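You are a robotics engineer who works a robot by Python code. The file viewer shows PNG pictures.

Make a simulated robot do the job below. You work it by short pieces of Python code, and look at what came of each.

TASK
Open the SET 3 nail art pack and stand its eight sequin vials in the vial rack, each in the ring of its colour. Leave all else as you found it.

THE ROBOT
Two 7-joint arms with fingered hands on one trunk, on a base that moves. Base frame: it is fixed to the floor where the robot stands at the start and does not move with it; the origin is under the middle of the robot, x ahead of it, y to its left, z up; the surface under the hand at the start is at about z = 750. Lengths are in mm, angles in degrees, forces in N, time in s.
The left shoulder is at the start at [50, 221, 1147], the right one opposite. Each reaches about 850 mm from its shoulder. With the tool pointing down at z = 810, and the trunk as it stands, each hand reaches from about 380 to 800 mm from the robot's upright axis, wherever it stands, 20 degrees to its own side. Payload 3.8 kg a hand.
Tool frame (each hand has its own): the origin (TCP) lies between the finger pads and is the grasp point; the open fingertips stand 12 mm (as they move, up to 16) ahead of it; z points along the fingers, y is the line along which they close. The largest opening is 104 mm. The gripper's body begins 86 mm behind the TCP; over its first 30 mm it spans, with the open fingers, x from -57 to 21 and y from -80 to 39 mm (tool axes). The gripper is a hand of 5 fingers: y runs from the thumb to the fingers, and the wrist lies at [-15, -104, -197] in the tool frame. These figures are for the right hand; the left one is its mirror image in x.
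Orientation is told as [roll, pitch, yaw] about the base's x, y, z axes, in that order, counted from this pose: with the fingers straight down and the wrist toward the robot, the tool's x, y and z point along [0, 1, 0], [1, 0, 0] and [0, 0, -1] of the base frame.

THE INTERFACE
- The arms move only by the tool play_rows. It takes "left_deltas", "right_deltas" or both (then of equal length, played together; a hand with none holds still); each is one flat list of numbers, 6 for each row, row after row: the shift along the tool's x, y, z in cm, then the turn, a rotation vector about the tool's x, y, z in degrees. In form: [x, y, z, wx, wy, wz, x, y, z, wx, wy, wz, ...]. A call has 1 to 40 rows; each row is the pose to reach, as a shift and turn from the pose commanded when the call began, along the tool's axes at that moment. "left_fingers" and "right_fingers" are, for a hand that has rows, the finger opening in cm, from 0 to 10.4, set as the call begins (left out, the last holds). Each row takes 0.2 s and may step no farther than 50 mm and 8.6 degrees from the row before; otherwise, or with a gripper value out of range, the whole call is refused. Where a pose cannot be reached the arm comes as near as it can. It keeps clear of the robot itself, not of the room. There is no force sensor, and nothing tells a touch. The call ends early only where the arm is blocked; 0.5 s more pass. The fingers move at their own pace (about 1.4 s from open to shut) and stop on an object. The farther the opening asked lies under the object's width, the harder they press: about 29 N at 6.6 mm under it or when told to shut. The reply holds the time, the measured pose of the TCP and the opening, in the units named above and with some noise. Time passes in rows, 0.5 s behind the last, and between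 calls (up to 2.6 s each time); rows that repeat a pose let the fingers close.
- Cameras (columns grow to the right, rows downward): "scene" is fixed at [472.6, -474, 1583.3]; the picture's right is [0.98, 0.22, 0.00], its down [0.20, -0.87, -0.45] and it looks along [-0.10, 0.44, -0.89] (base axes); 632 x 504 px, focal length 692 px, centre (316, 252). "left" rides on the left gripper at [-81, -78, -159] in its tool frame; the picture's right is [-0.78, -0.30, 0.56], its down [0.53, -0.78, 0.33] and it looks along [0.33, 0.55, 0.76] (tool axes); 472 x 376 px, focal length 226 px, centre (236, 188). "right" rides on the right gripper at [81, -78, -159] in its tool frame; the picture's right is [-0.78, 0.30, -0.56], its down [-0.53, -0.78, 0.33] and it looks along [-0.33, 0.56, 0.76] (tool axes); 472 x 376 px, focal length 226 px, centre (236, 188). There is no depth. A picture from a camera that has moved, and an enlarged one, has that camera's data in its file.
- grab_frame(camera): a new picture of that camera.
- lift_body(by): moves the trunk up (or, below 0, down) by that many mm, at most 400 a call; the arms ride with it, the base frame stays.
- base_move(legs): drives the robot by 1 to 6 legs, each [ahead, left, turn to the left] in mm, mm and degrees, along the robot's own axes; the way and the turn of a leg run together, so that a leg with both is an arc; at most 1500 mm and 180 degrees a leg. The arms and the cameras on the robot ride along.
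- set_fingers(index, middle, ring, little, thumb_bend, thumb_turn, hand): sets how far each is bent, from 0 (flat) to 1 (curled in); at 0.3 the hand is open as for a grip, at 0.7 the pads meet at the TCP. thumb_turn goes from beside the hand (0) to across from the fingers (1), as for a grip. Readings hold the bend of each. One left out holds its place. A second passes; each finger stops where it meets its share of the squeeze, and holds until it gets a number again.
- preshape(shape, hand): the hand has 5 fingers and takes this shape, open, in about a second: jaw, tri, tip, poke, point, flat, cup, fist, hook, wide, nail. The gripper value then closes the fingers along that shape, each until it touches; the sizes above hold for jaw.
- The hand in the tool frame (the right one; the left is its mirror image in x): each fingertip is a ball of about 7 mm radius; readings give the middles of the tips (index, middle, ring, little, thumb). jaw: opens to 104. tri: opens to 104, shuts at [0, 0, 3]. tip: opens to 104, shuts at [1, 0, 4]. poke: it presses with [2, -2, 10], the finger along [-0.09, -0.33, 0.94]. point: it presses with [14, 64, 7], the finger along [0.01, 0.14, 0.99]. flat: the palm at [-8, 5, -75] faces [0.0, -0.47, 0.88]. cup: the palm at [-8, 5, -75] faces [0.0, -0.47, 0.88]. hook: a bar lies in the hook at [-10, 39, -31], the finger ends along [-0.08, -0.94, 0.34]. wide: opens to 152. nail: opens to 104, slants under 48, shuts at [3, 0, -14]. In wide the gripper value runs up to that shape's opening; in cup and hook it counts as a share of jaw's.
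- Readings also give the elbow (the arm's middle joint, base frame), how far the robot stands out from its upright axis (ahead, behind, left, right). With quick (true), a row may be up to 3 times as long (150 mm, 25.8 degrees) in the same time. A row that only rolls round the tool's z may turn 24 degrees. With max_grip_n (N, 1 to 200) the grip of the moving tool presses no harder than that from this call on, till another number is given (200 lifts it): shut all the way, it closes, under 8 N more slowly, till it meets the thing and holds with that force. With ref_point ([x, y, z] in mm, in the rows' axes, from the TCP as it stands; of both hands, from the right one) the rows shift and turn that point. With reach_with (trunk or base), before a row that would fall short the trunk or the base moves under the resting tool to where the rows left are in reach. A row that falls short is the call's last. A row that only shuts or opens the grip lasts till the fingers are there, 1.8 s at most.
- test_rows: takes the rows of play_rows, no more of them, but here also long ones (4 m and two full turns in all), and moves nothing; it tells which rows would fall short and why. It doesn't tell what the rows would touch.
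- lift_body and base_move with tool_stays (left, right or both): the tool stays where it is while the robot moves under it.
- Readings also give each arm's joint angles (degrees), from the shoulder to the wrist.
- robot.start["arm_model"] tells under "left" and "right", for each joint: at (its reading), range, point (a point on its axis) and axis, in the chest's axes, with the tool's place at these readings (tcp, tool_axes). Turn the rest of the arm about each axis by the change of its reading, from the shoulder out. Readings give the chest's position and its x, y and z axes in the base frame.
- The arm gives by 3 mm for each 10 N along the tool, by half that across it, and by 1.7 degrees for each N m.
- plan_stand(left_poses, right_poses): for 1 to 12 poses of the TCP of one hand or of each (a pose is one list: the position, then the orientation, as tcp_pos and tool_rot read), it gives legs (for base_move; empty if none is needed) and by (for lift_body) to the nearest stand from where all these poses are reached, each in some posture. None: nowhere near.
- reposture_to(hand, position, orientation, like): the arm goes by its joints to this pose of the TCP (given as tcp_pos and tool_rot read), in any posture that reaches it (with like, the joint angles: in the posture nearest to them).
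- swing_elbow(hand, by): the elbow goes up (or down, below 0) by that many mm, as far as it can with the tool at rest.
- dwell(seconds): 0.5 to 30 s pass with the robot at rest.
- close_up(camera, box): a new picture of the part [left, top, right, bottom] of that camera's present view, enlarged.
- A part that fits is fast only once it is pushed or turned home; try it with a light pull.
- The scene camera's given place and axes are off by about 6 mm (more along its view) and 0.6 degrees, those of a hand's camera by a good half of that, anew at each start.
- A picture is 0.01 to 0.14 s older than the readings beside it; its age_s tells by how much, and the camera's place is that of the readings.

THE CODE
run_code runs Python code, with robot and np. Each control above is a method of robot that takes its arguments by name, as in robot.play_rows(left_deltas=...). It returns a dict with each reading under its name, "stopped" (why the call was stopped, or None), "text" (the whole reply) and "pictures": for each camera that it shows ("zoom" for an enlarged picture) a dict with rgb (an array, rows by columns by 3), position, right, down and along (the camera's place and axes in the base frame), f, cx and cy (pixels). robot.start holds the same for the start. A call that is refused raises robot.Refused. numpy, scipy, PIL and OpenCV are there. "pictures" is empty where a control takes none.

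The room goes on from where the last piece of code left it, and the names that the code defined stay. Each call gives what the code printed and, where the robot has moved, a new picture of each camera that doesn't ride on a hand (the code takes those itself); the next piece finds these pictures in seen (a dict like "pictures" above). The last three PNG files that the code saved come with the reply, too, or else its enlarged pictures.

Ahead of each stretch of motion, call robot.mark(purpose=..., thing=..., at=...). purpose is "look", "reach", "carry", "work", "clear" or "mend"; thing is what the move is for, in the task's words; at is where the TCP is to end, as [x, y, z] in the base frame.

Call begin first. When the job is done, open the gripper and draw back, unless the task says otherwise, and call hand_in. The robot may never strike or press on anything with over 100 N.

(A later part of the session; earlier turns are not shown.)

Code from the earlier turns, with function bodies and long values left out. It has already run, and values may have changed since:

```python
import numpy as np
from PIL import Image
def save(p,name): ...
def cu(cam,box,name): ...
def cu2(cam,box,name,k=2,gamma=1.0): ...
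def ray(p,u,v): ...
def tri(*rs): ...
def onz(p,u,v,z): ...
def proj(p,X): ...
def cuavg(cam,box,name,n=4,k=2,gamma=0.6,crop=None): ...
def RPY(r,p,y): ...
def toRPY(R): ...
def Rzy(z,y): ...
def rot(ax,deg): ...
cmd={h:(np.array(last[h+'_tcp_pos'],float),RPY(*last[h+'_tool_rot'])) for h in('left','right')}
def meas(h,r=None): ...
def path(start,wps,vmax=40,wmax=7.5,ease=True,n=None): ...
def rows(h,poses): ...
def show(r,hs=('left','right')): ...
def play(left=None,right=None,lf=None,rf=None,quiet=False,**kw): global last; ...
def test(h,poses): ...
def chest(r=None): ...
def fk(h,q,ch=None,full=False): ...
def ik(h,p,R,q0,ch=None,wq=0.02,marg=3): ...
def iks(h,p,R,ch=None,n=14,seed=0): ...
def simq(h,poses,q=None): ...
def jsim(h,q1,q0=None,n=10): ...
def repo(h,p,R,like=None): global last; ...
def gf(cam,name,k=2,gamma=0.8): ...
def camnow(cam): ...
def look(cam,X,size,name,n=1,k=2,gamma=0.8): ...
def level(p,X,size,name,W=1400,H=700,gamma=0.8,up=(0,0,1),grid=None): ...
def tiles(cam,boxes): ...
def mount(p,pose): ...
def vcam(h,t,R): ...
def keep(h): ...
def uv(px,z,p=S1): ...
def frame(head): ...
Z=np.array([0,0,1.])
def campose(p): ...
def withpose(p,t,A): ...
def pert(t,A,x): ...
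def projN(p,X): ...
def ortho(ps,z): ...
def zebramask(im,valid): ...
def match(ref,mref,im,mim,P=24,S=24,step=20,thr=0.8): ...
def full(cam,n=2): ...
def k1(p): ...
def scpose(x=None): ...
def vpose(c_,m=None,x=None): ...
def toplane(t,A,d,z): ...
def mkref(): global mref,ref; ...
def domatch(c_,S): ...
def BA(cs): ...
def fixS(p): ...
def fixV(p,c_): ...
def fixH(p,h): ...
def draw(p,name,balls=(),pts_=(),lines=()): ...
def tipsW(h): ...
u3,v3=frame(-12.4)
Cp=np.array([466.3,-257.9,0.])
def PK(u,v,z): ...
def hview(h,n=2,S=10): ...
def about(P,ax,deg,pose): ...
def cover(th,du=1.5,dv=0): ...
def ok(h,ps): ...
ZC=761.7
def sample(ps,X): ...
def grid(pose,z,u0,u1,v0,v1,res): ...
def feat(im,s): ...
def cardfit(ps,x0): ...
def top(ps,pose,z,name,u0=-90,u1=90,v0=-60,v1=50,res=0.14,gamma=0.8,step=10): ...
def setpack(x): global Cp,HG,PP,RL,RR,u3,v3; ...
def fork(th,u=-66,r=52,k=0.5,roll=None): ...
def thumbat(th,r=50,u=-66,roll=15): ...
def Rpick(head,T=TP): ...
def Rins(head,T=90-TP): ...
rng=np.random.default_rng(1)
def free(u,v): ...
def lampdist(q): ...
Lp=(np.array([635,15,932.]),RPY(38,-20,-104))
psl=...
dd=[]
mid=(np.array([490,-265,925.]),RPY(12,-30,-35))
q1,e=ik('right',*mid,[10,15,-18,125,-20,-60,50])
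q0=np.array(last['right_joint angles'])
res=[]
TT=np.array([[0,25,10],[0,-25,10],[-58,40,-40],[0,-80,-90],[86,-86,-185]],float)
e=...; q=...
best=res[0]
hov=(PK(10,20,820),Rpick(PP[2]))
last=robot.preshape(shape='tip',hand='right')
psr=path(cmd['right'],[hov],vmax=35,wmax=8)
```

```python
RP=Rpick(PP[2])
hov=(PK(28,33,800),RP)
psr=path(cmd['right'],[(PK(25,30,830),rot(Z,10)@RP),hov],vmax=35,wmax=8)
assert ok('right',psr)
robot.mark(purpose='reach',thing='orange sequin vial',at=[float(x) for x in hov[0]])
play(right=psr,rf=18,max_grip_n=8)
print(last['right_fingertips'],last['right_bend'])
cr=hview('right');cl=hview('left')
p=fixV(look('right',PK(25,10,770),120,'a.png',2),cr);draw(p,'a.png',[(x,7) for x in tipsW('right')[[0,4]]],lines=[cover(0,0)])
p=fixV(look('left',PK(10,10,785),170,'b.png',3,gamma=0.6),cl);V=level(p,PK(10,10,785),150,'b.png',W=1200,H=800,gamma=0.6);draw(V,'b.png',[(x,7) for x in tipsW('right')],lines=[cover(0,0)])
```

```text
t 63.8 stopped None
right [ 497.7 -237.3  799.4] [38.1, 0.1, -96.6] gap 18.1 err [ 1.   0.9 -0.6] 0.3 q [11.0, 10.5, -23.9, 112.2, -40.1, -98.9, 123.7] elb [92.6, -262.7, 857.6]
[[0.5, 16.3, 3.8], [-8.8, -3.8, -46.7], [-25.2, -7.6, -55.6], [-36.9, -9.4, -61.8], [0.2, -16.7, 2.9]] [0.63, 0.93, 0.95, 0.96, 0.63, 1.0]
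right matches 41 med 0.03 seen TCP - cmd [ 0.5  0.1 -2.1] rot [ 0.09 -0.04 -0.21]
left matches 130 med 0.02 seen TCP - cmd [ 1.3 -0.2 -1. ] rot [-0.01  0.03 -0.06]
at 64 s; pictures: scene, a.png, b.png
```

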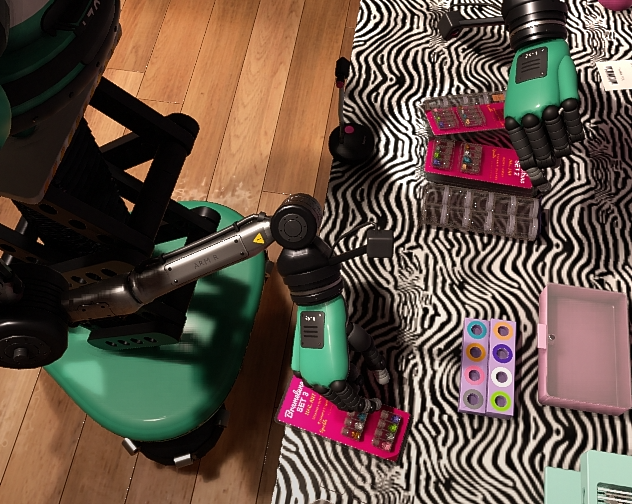

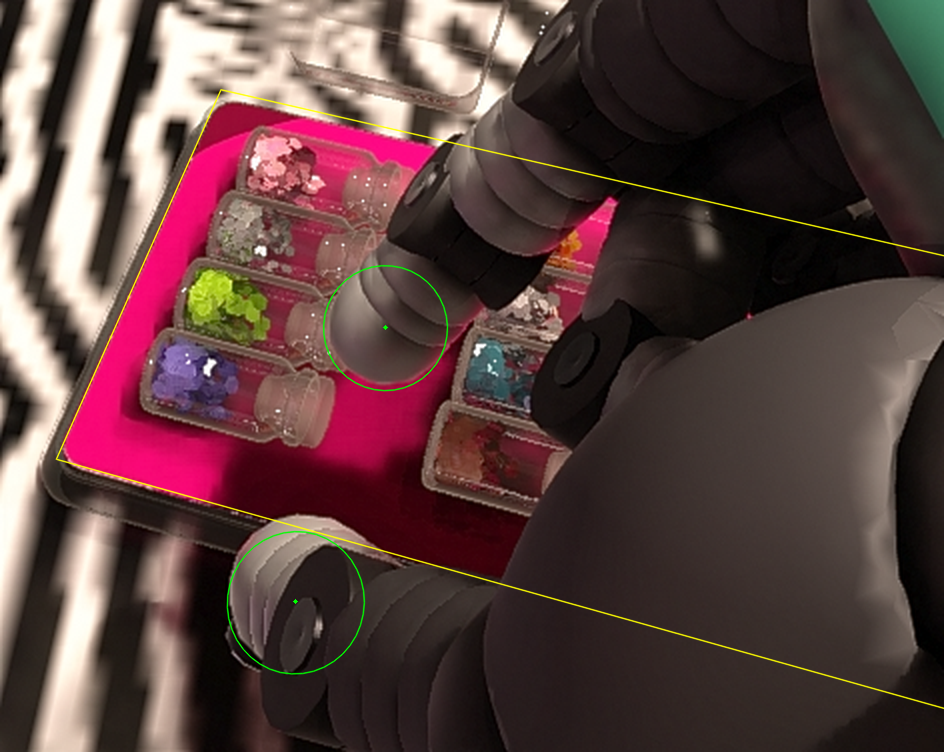

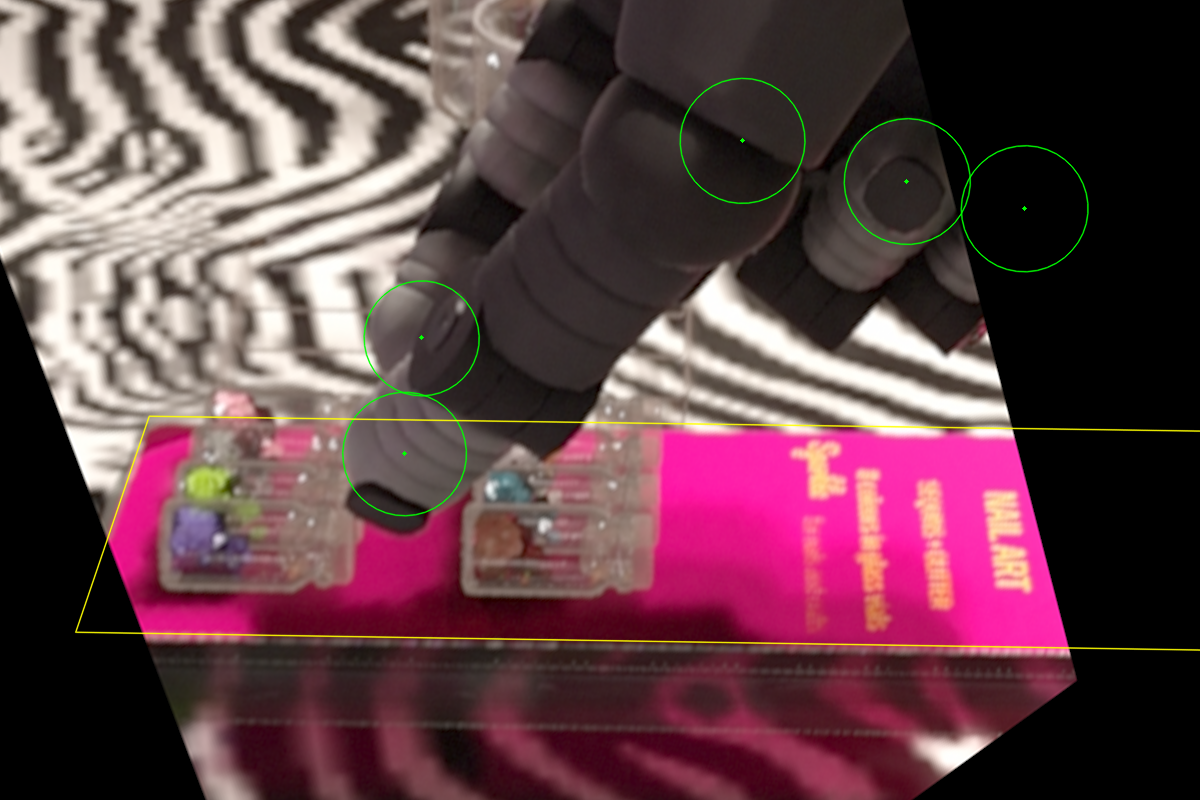

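```python
ZV=ZC+5.6
def sview(X,size=130,n=3): return k1(fixS(look('scene',X,size,'tmp.png',n)))
ps_=sview(PK(25,0,765),120)
top([ps_],PP,ZV,'a.png',-30,80,-40,40,0.085,0.7,step=10)
pr=k1(fixV(look('right',PK(35,5,767),90,'tmp.png',2),cr))
top([pr],PP,ZV,'b.png',-30,80,-40,40,0.085,0.7,step=10)
Image.open('a.png').save('a.png');Image.open('b.png').save('b.png')
import os;os.remove('tmp.png')
```

```text
at 64 s; pictures: a.png, b.png
```

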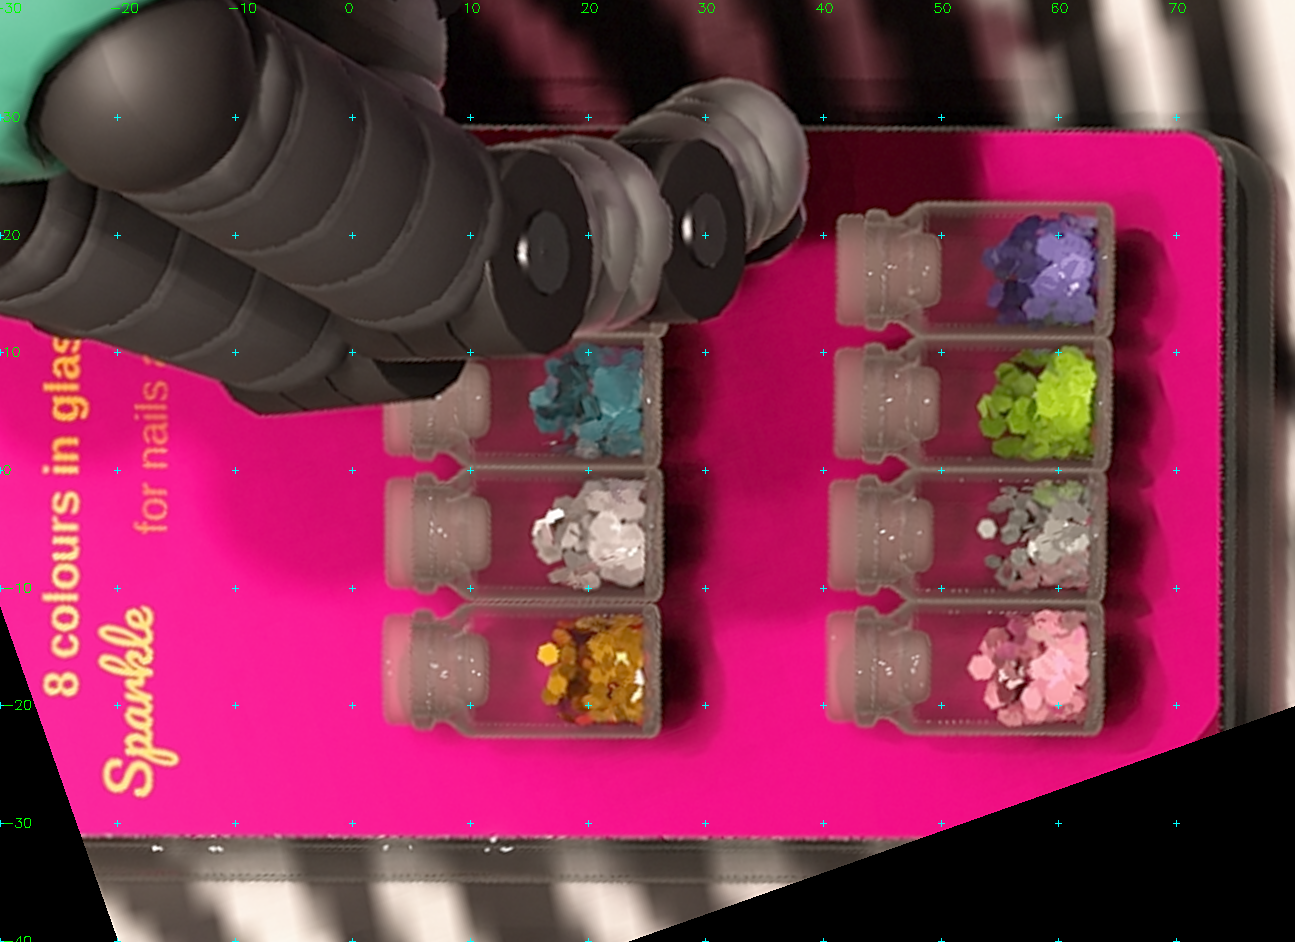

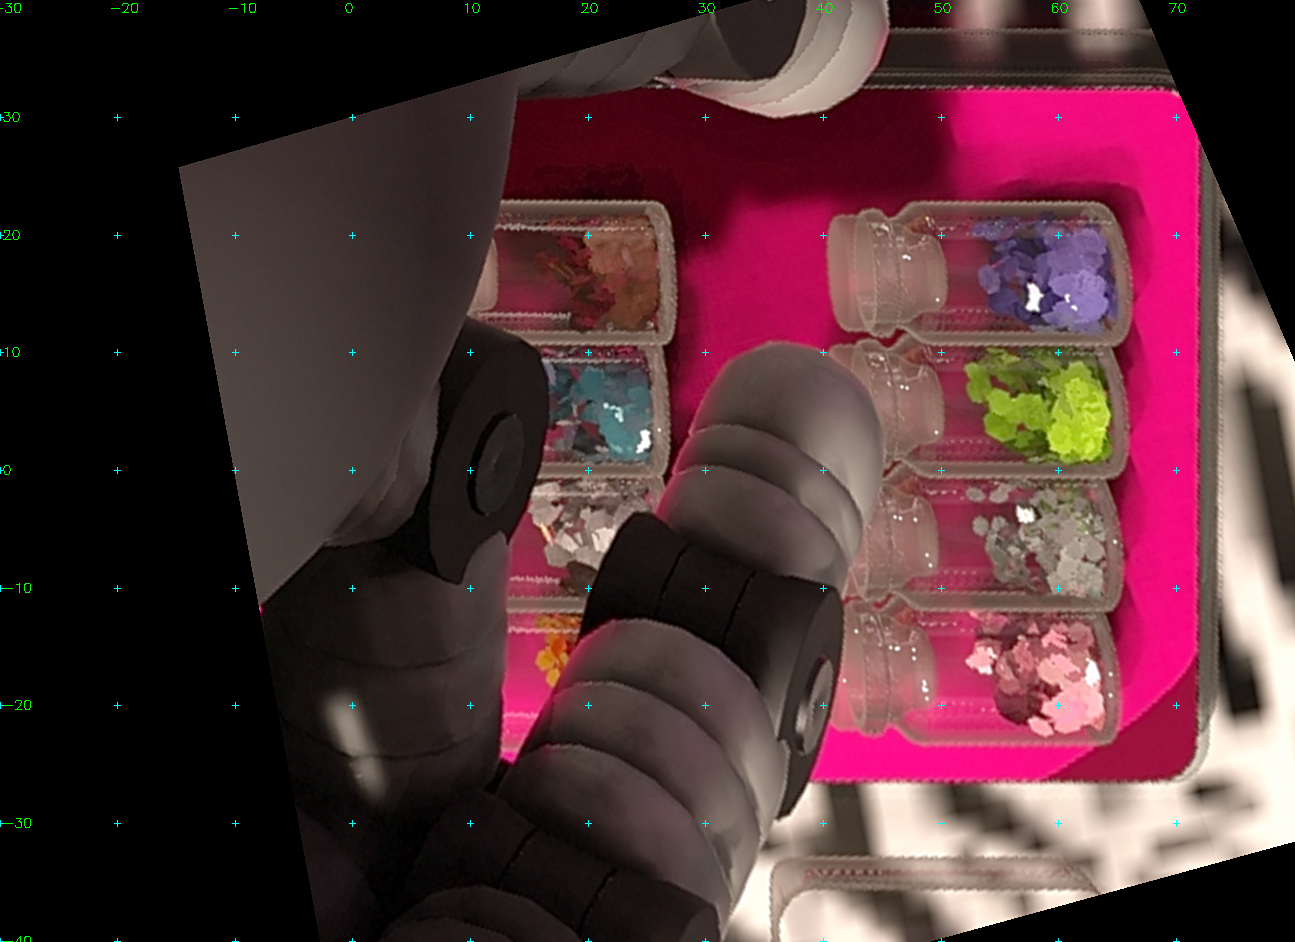

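```python
tw=tipsW('right');mid_=(tw[0]+tw[4])/2
Z1=fixV(look('right',mid_,62,'a.png',3,gamma=0.6),cr)
Z2=fixS(look('scene',mid_,62,'b.png',4,k=1,gamma=0.6));im=Image.open('b.png');im.resize((im.width*2,im.height*2),Image.LANCZOS).save('b.png');Z2['k']=2
Z3=fixV(look('left',mid_,62,'c.png',4,gamma=0.5),cl)
for p,n in((Z1,'a.png'),(Z2,'b.png'),(Z3,'c.png')): draw(p,n,[(x,7) for x in tw[[0,4]]]);print([proj(p,x).round(0) for x in tw[[0,4]]])
```

```text
[array([517., 193.]), array([369., 644.])]
[array([504., 865.]), array([629., 441.])]
[array([465., 307.]), array([592., 382.])]
at 64 s; pictures: a.png, b.png, c.png
```

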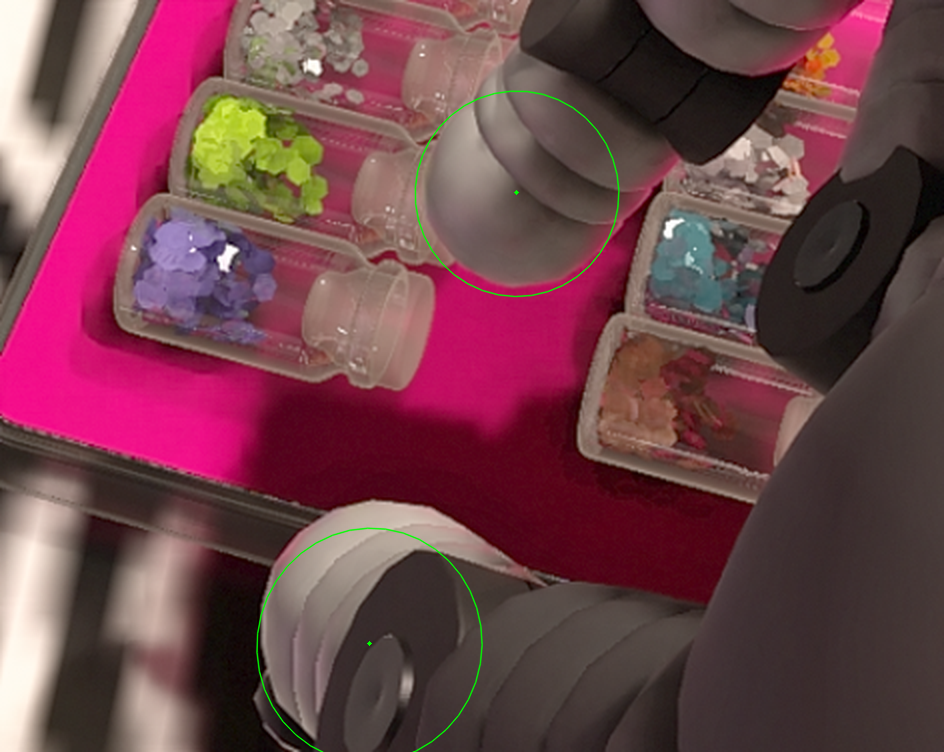

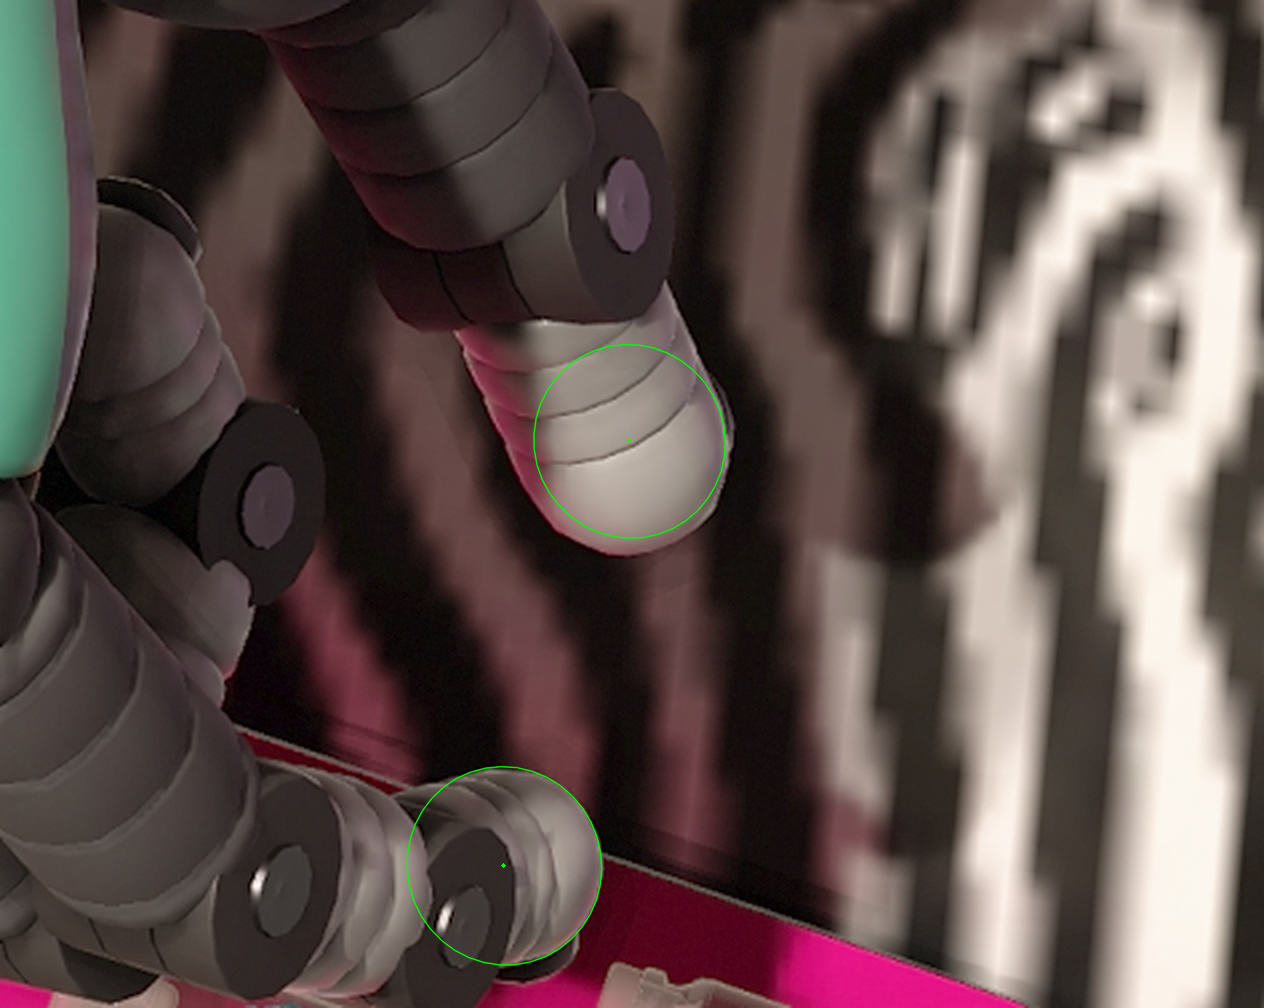

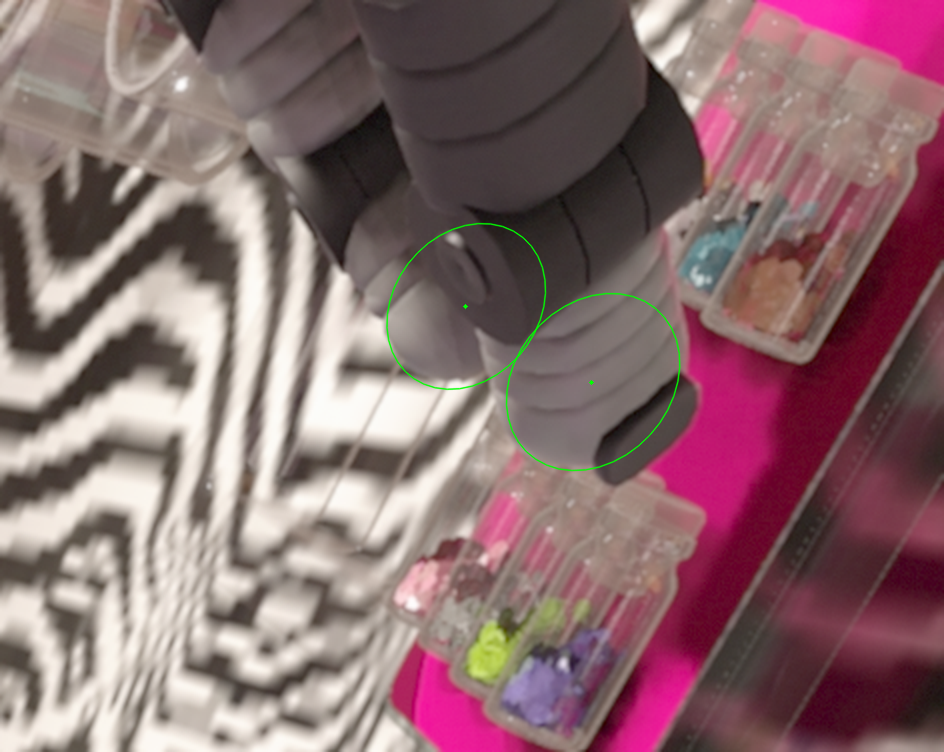

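```python
t,R=cmd['right']
for n,rs in dict(index=((Z1,519,190),(Z2,507,865),(Z3,460,306)),thumb=((Z1,378,615),(Z2,628,454),(Z3,582,380)),thumbIP=((Z1,378,700),(Z2,628,205),(Z3,468,268)),midDIP=((Z1,830,245),(Z2,268,507))).items():
    x,e=tri(*[ray(*r) for r in rs]);print(n,x,e,'tool(cmd)',(R.T@(x-t)).round(1),'pack',np.round([(x-Cp)@u3,(x-Cp)@v3,x[2]-ZC],1))
Zb=fixV(look('right',t+R@np.array([5,15,-10]),70,'a.png',2,gamma=0.6),cr)
```

```text
index [ 498.6 -253.9  797.1] [0.2, 0.2, 0.1] tool(cmd) [ 1.  15.4  4.5] pack [31.6 17.6 35.4]
thumb [ 501.5 -222.3  797.7] [0.4, 0.3, 0.2] tool(cmd) [  0.9 -16.3   3.6] pack [31.  49.3 36. ]
thumbIP [ 497.2 -210.6  817.8] [0.4, 0.5, 0.4] tool(cmd) [  8.9 -27.5 -15.6] pack [25.4 60.5 56.1]
midDIP [ 476.5 -239.7  822.9] [0.3, 0.3] tool(cmd) [ -1.6   3.7 -30.3] pack [ 8.1 29.3 61.2]
at 64 s; pictures: a.png
```

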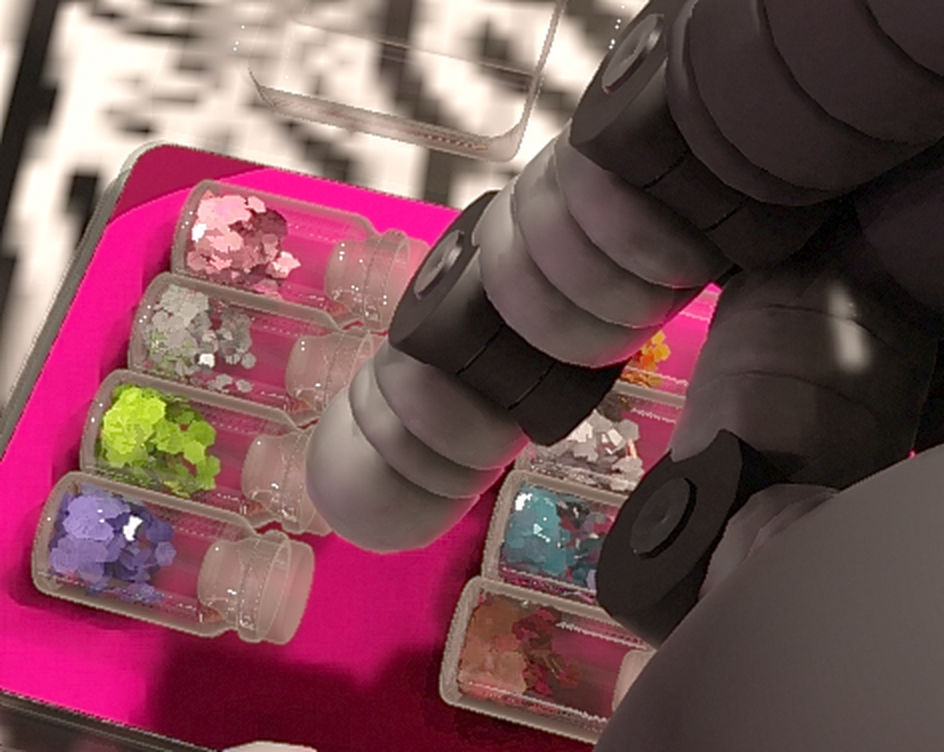

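```python
BT=np.array([0.9,-16.3,3.6]);BI=np.array([1,15.4,4.5]);BM=np.array([0.95,-0.4,4.05])
def at(P,R,b): return (np.array(P,float)-R@b,R)
RH=rot(u3,-14)@RP
def hookpath(start,ub,v,pull=20,h=14.8,back=7.2):
    a=path(start,[at(PK(ub+back+0.5,v,ZC+h+9),RH,BT)],vmax=25,wmax=6)
    a+=[at(PK(ub+back,v,ZC+h+3),RH,BT),at(PK(ub+back,v,ZC+h),RH,BT)]
    end=ub+6.2-pull
    b=path(a[-1],[at(PK(end,v,ZC+h),RH,BT)],n=5)
    return a,b
a,b=hookpath(cmd['right'],26.2,17.4)
assert ok('right',a+b)
robot.mark(purpose='reach',thing='orange sequin vial',at=[float(x) for x in a[-1][0]])
play(right=a)
def chk(X,size=80,scene=True):
    global cr
    cr=hview('right')
    p=fixV(look('right',X,size,'a.png',2,gamma=0.65),cr)
    q=fixV(look('left',X,size*1.2,'b.png',3,gamma=0.55),cl);V=level(q,X,size,'b.png',W=1000,H=640,gamma=0.55)
    t,R=cmd['right'];draw(V,'b.png',[(t+R@BT,7.2)]);draw(p,'a.png',[(t+R@BT,7.2)])
    return p,V
chk(PK(30,17,770))
```

```text
t 65.4 stopped None
right [ 495.  -270.2  782.6] [38.0, -13.7, -96.5] gap 18.1 err [-0.8 -1.  -0.1] 0.3 q [11.2, 14.1, -27.5, 105.7, -48.8, -98.2, 123.8] elb [93.1, -277.9, 861.8]
right matches 57 med 0.02 seen TCP - cmd [-0.5 -0.4 -1.6] rot [ 0.24  0.03 -0.09]
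at 66 s; pictures: scene, b.png, a.png
```

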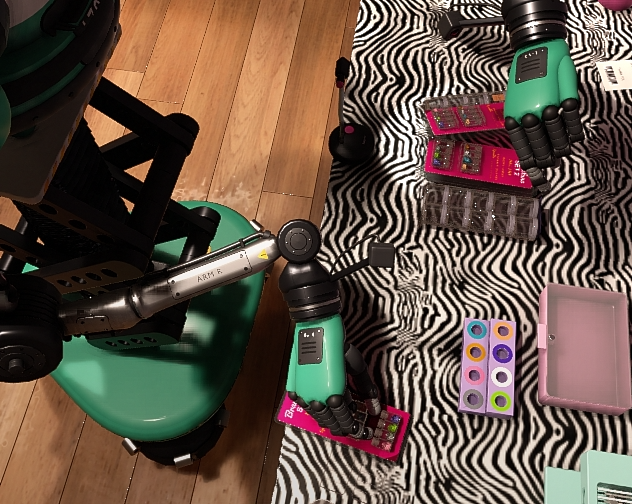

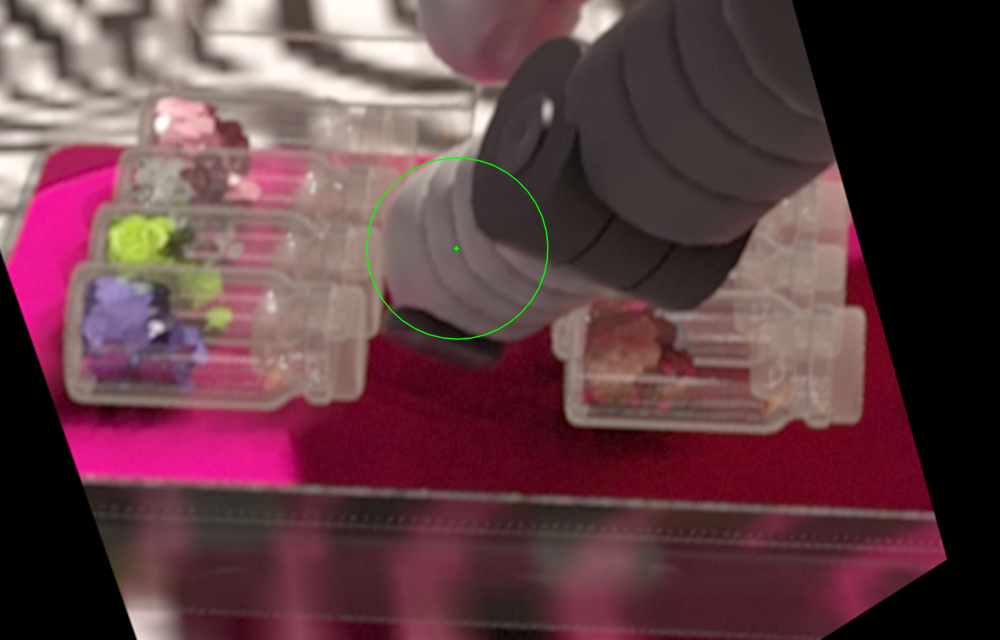

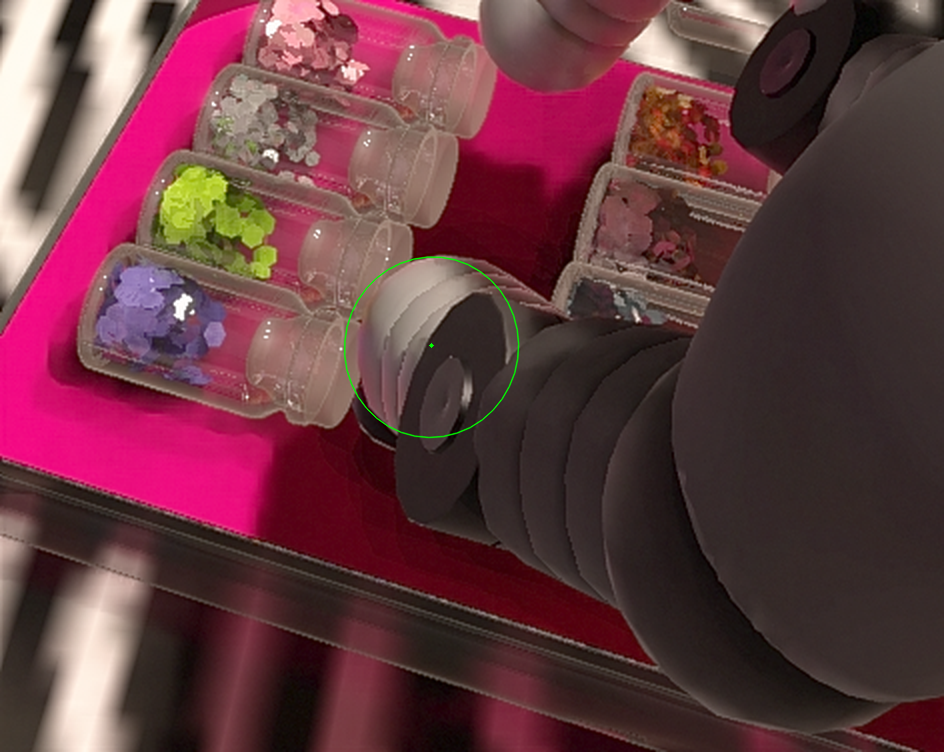

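```python
robot.mark(purpose='work',thing='orange sequin vial',at=[float(x) for x in b[-1][0]])
play(right=b)
p,V=chk(PK(8,17,770),90)
ps_=sview(PK(10,0,765),120);top([ps_],PP,ZV,'c.png',-40,70,-40,40,0.1,0.6,step=10)
```

```text
t 67.1 stopped None
right [ 474.3 -267.8  783. ] [37.8, -13.8, -96.4] gap 18.1 err [-0.6 -1.   0.3] 0.3 q [8.3, 15.6, -28.6, 109.3, -49.2, -99.8, 124.5] elb [77.3, -288.4, 862.6]
right matches 58 med 0.02 seen TCP - cmd [ 0.4 -0.4 -1.5] rot [ 0.23  0.05 -0.1 ]
at 67 s; pictures: scene, a.png, tmp.png, c.png
```

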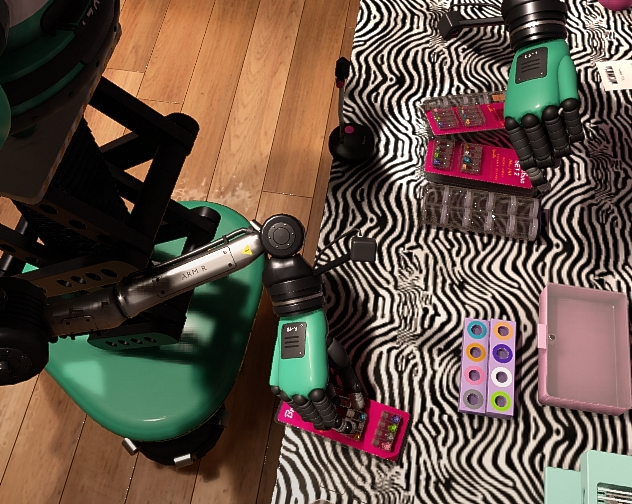

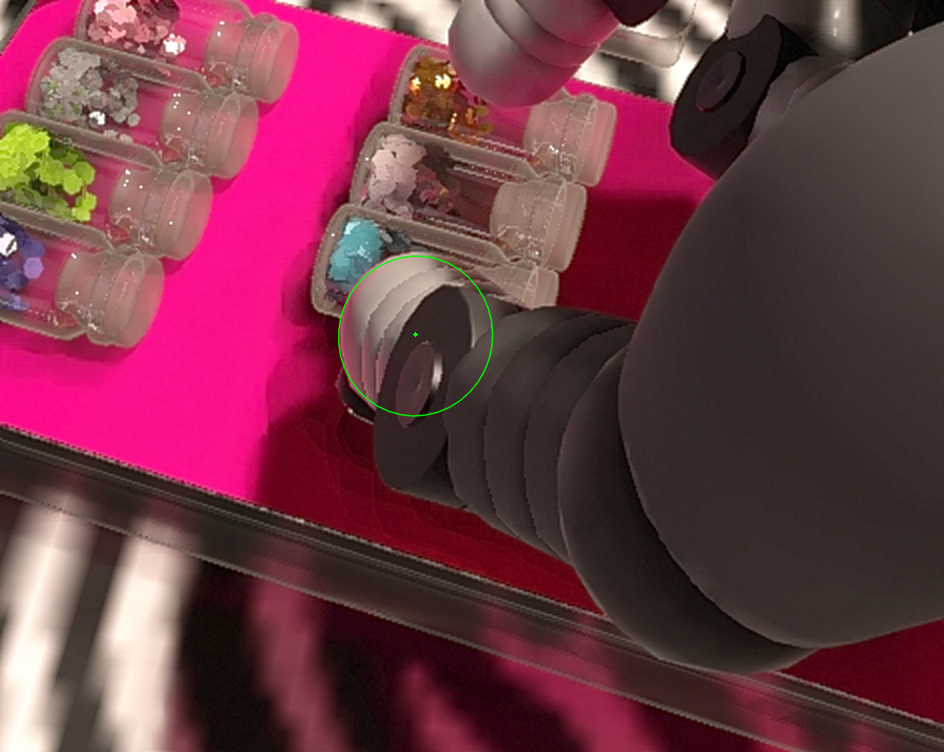

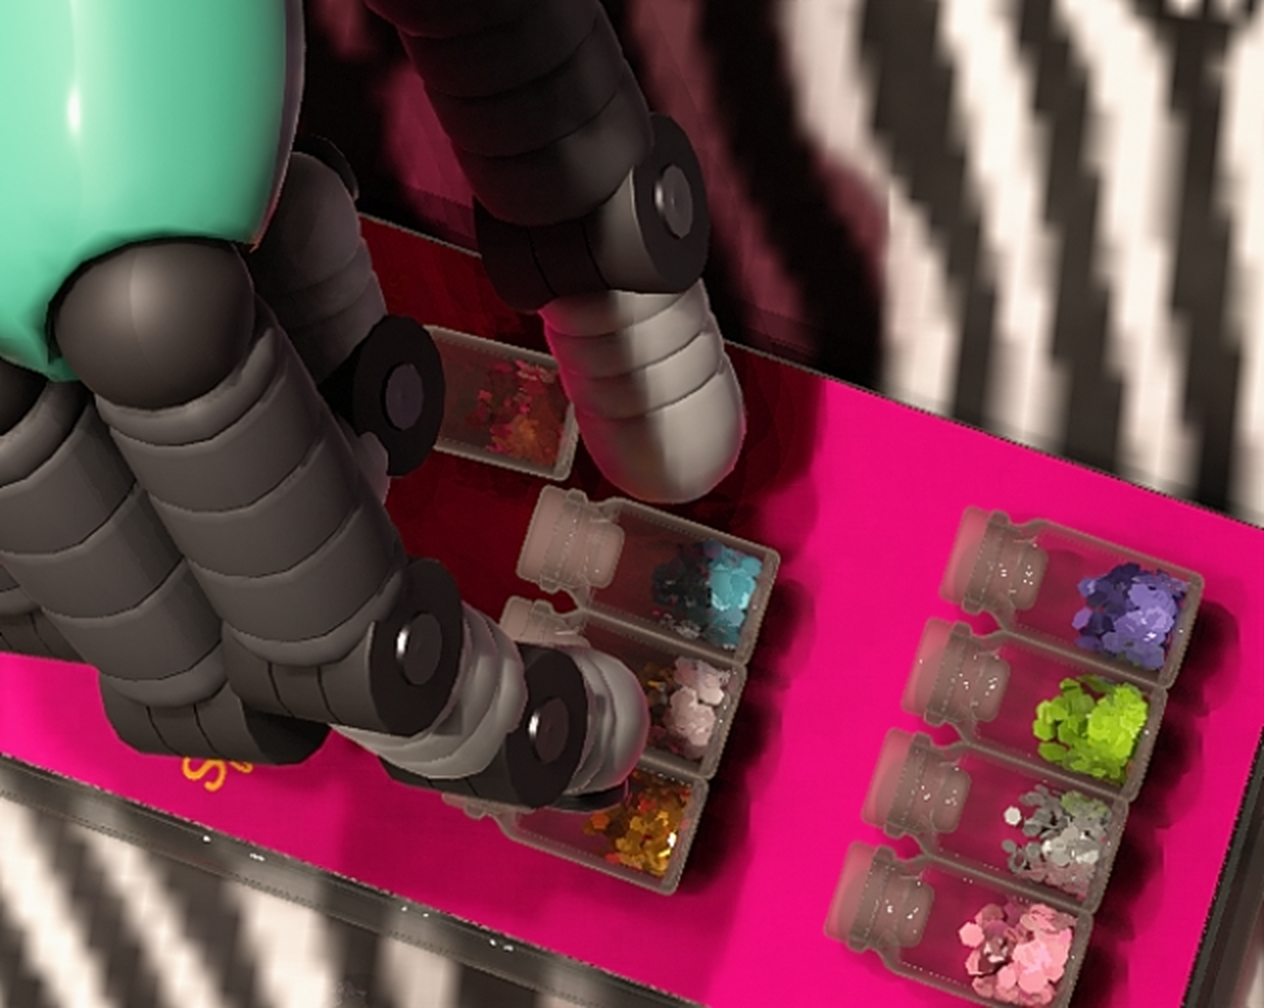

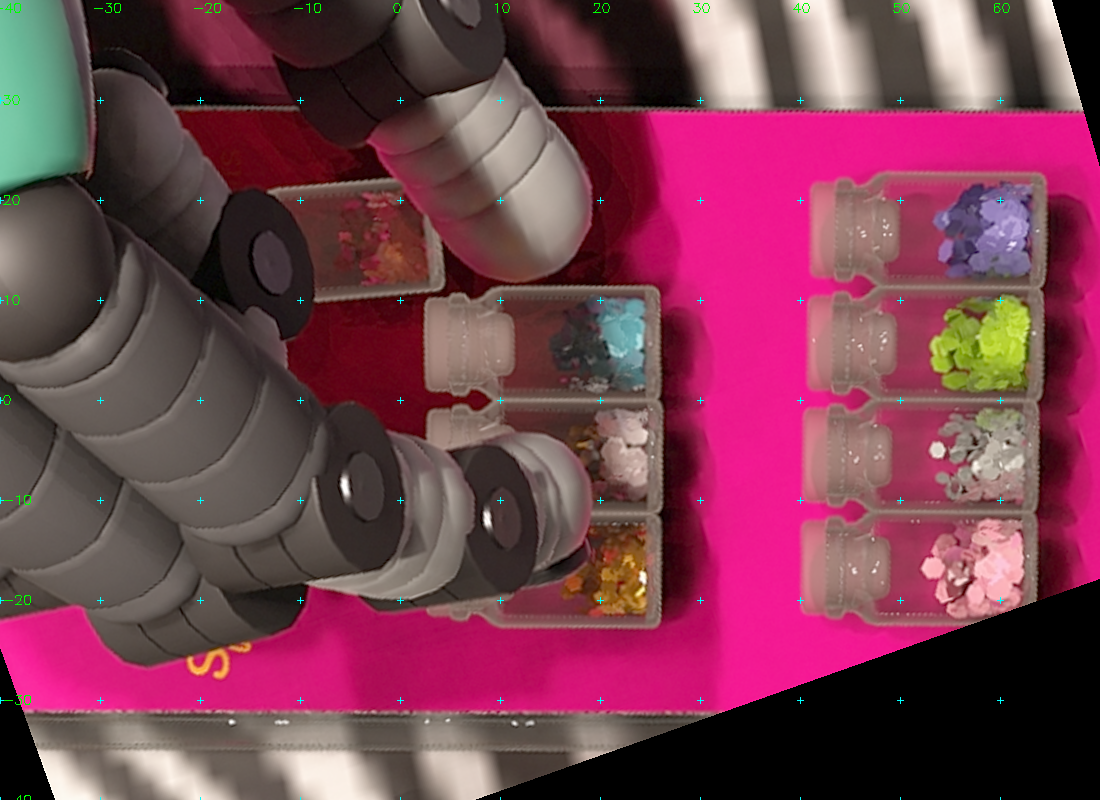

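```python
def sview(X,size=130,n=3):
    p=k1(fixS(look('scene',X,size,'tmp.png',n)));os.remove('tmp.png');return p
GD=13.5
def grasppose(ub,vb,yaw,h):
    d=np.array([np.cos(np.radians(yaw)),np.sin(np.radians(yaw))])
    return at(PK(ub-GD*d[0],vb-GD*d[1],ZC+h),Rpick(PP[2]+yaw),BM)
def pinchpath(start,ub,vb,yaw,h=7.9,unhook=True):
    w=[]
    if unhook: w.append((start[0]+u3*1+v3*2+Z*6,start[1]))
    w.append(grasppose(ub,vb,yaw,21))
    a=path(start,w,vmax=14,wmax=6,ease=False)
    return a+[grasppose(ub,vb,yaw,x) for x in(14,10,h)]
a=pinchpath(cmd['right'],4.0,16.5,3.8)
assert ok('right',a)
robot.mark(purpose='reach',thing='orange sequin vial',at=[float(x) for x in a[-1][0]])
play(right=a)
p,V=chk(PK(-5,16,768),70)
ps_=sview(PK(0,10,765),110);top([ps_],PP,ZV,'c.png',-40,50,-25,45,0.09,0.6,step=10)
```

```text
t 68.5 stopped None
right [ 454.5 -250.8  772.3] [37.8, 0.0, -92.7] gap 17.7 err [0.2 0.8 0.1] 0.2 q [0.3, 15.9, -22.9, 119.0, -38.4, -93.5, 125.6] elb [39.4, -290.7, 863.6]
right matches 77 med 0.03 seen TCP - cmd [ 0.7  0.4 -0.6] rot [ 0.1   0.18 -0.19]
at 69 s; pictures: scene, b.png, a.png, c.png
```

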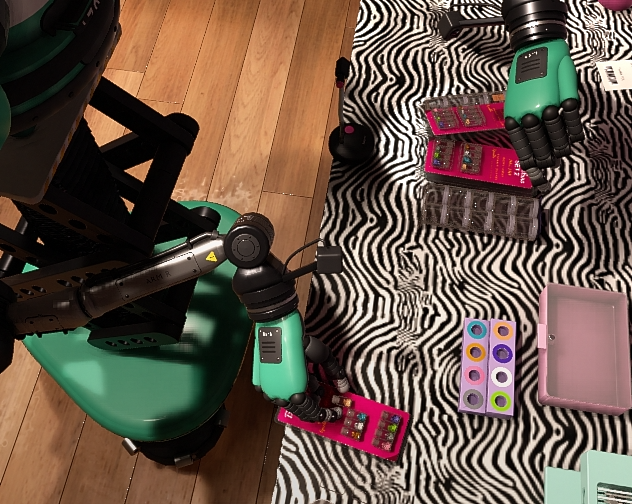

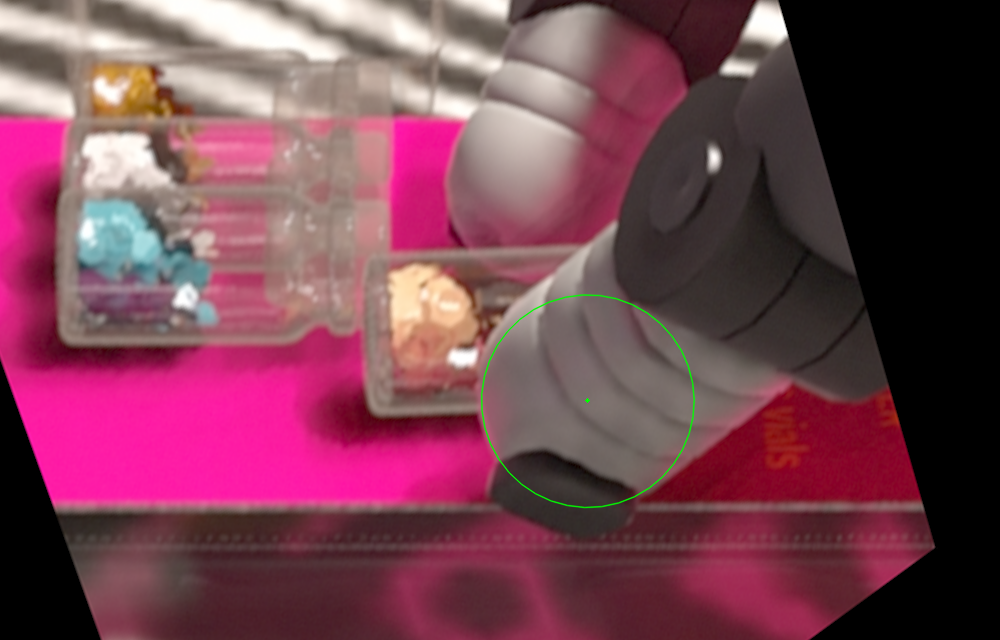

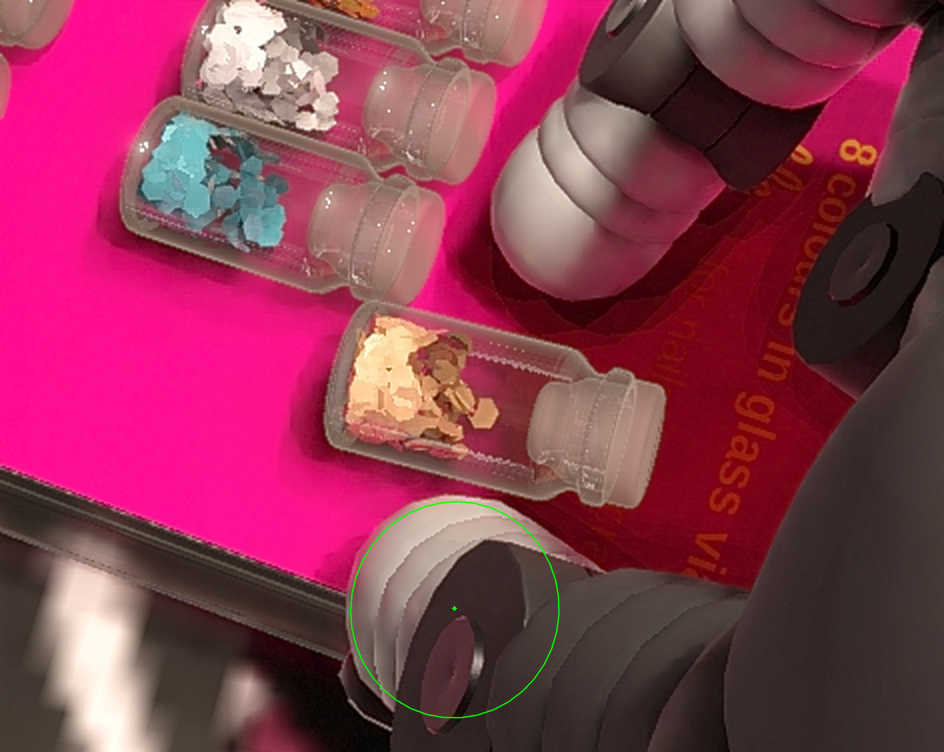

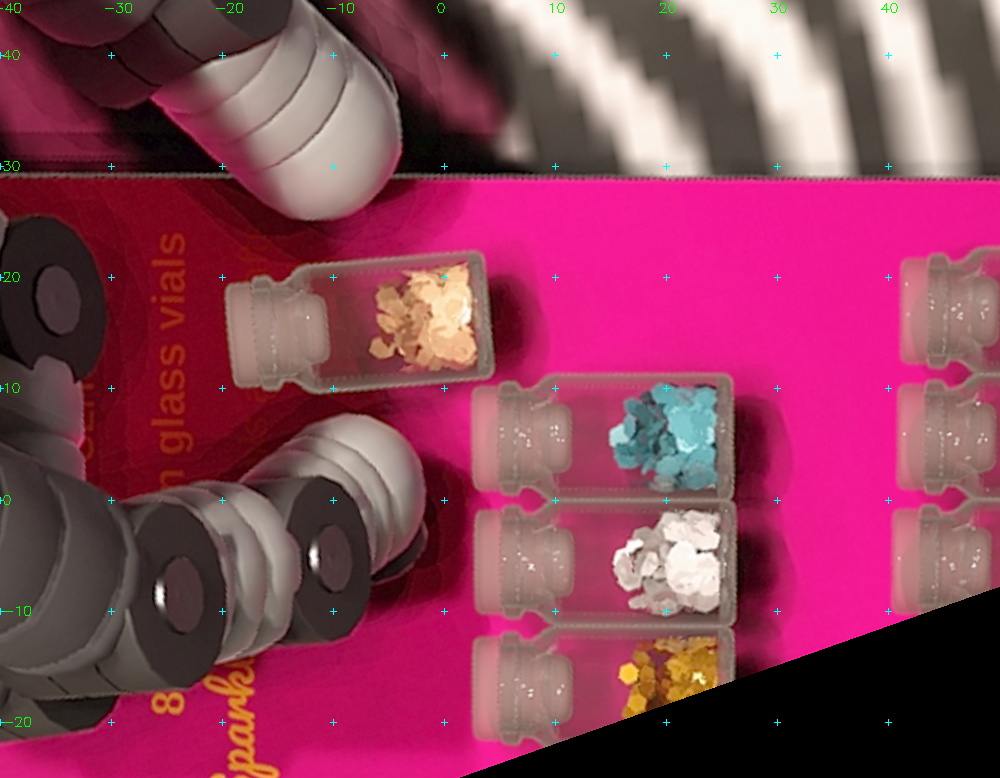

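```python
robot.mark(purpose='reach',thing='orange sequin vial',at=[float(x) for x in cmd['right'][0]])
play(right=[cmd['right']]*3,rf=0,max_grip_n=6)
print(last['right_fingertips'])
g0=fixH(look('right',PK(-5,16,768),60,'c.png',1,gamma=0.65),'right')
t,R=cmd['right']
robot.mark(purpose='carry',thing='orange sequin vial',at=[float(x) for x in t+Z*24])
play(right=[(t+Z*z,R) for z in(4,12,20,25)])
print(last['right_fingertips'])
p,V=chk(PK(-5,16,768+25),60)
```

```text
t 69.8 stopped None
right [ 454.5 -250.4  771.8] [37.8, 0.0, -92.6] gap 5.8 err [ 0.2  1.2 -0.4] 0.2 q [0.3, 15.9, -22.9, 119.0, -38.4, -93.4, 125.6] elb [39.4, -290.7, 863.6]
[[1.9, 6.5, 3.8], [-9.9, -3.8, -48.6], [-25.1, -7.2, -57.3], [-36.2, -7.6, -63.3], [-0.1, -14.0, 2.8]]
t 71.0 stopped None
right [ 455.  -252.   796.7] [37.7, 0.0, -92.7] gap 4.2 err [ 0.7 -0.4 -0.5] 0.3 q [1.6, 16.2, -22.7, 122.4, -37.7, -97.0, 122.8] elb [44.1, -293.7, 860.8]
[[2.4, 6.7, 4.1], [-8.2, -3.6, -53.9], [-24.3, -6.1, -61.3], [-37.0, -6.9, -68.5], [-0.1, -14.0, 2.8]]
right matches 60 med 0.02 seen TCP - cmd [ 0.5  0.6 -1.8] rot [ 0.12  0.26 -0.22]
at 71 s; pictures: scene, c.png, b.png, a.png
```

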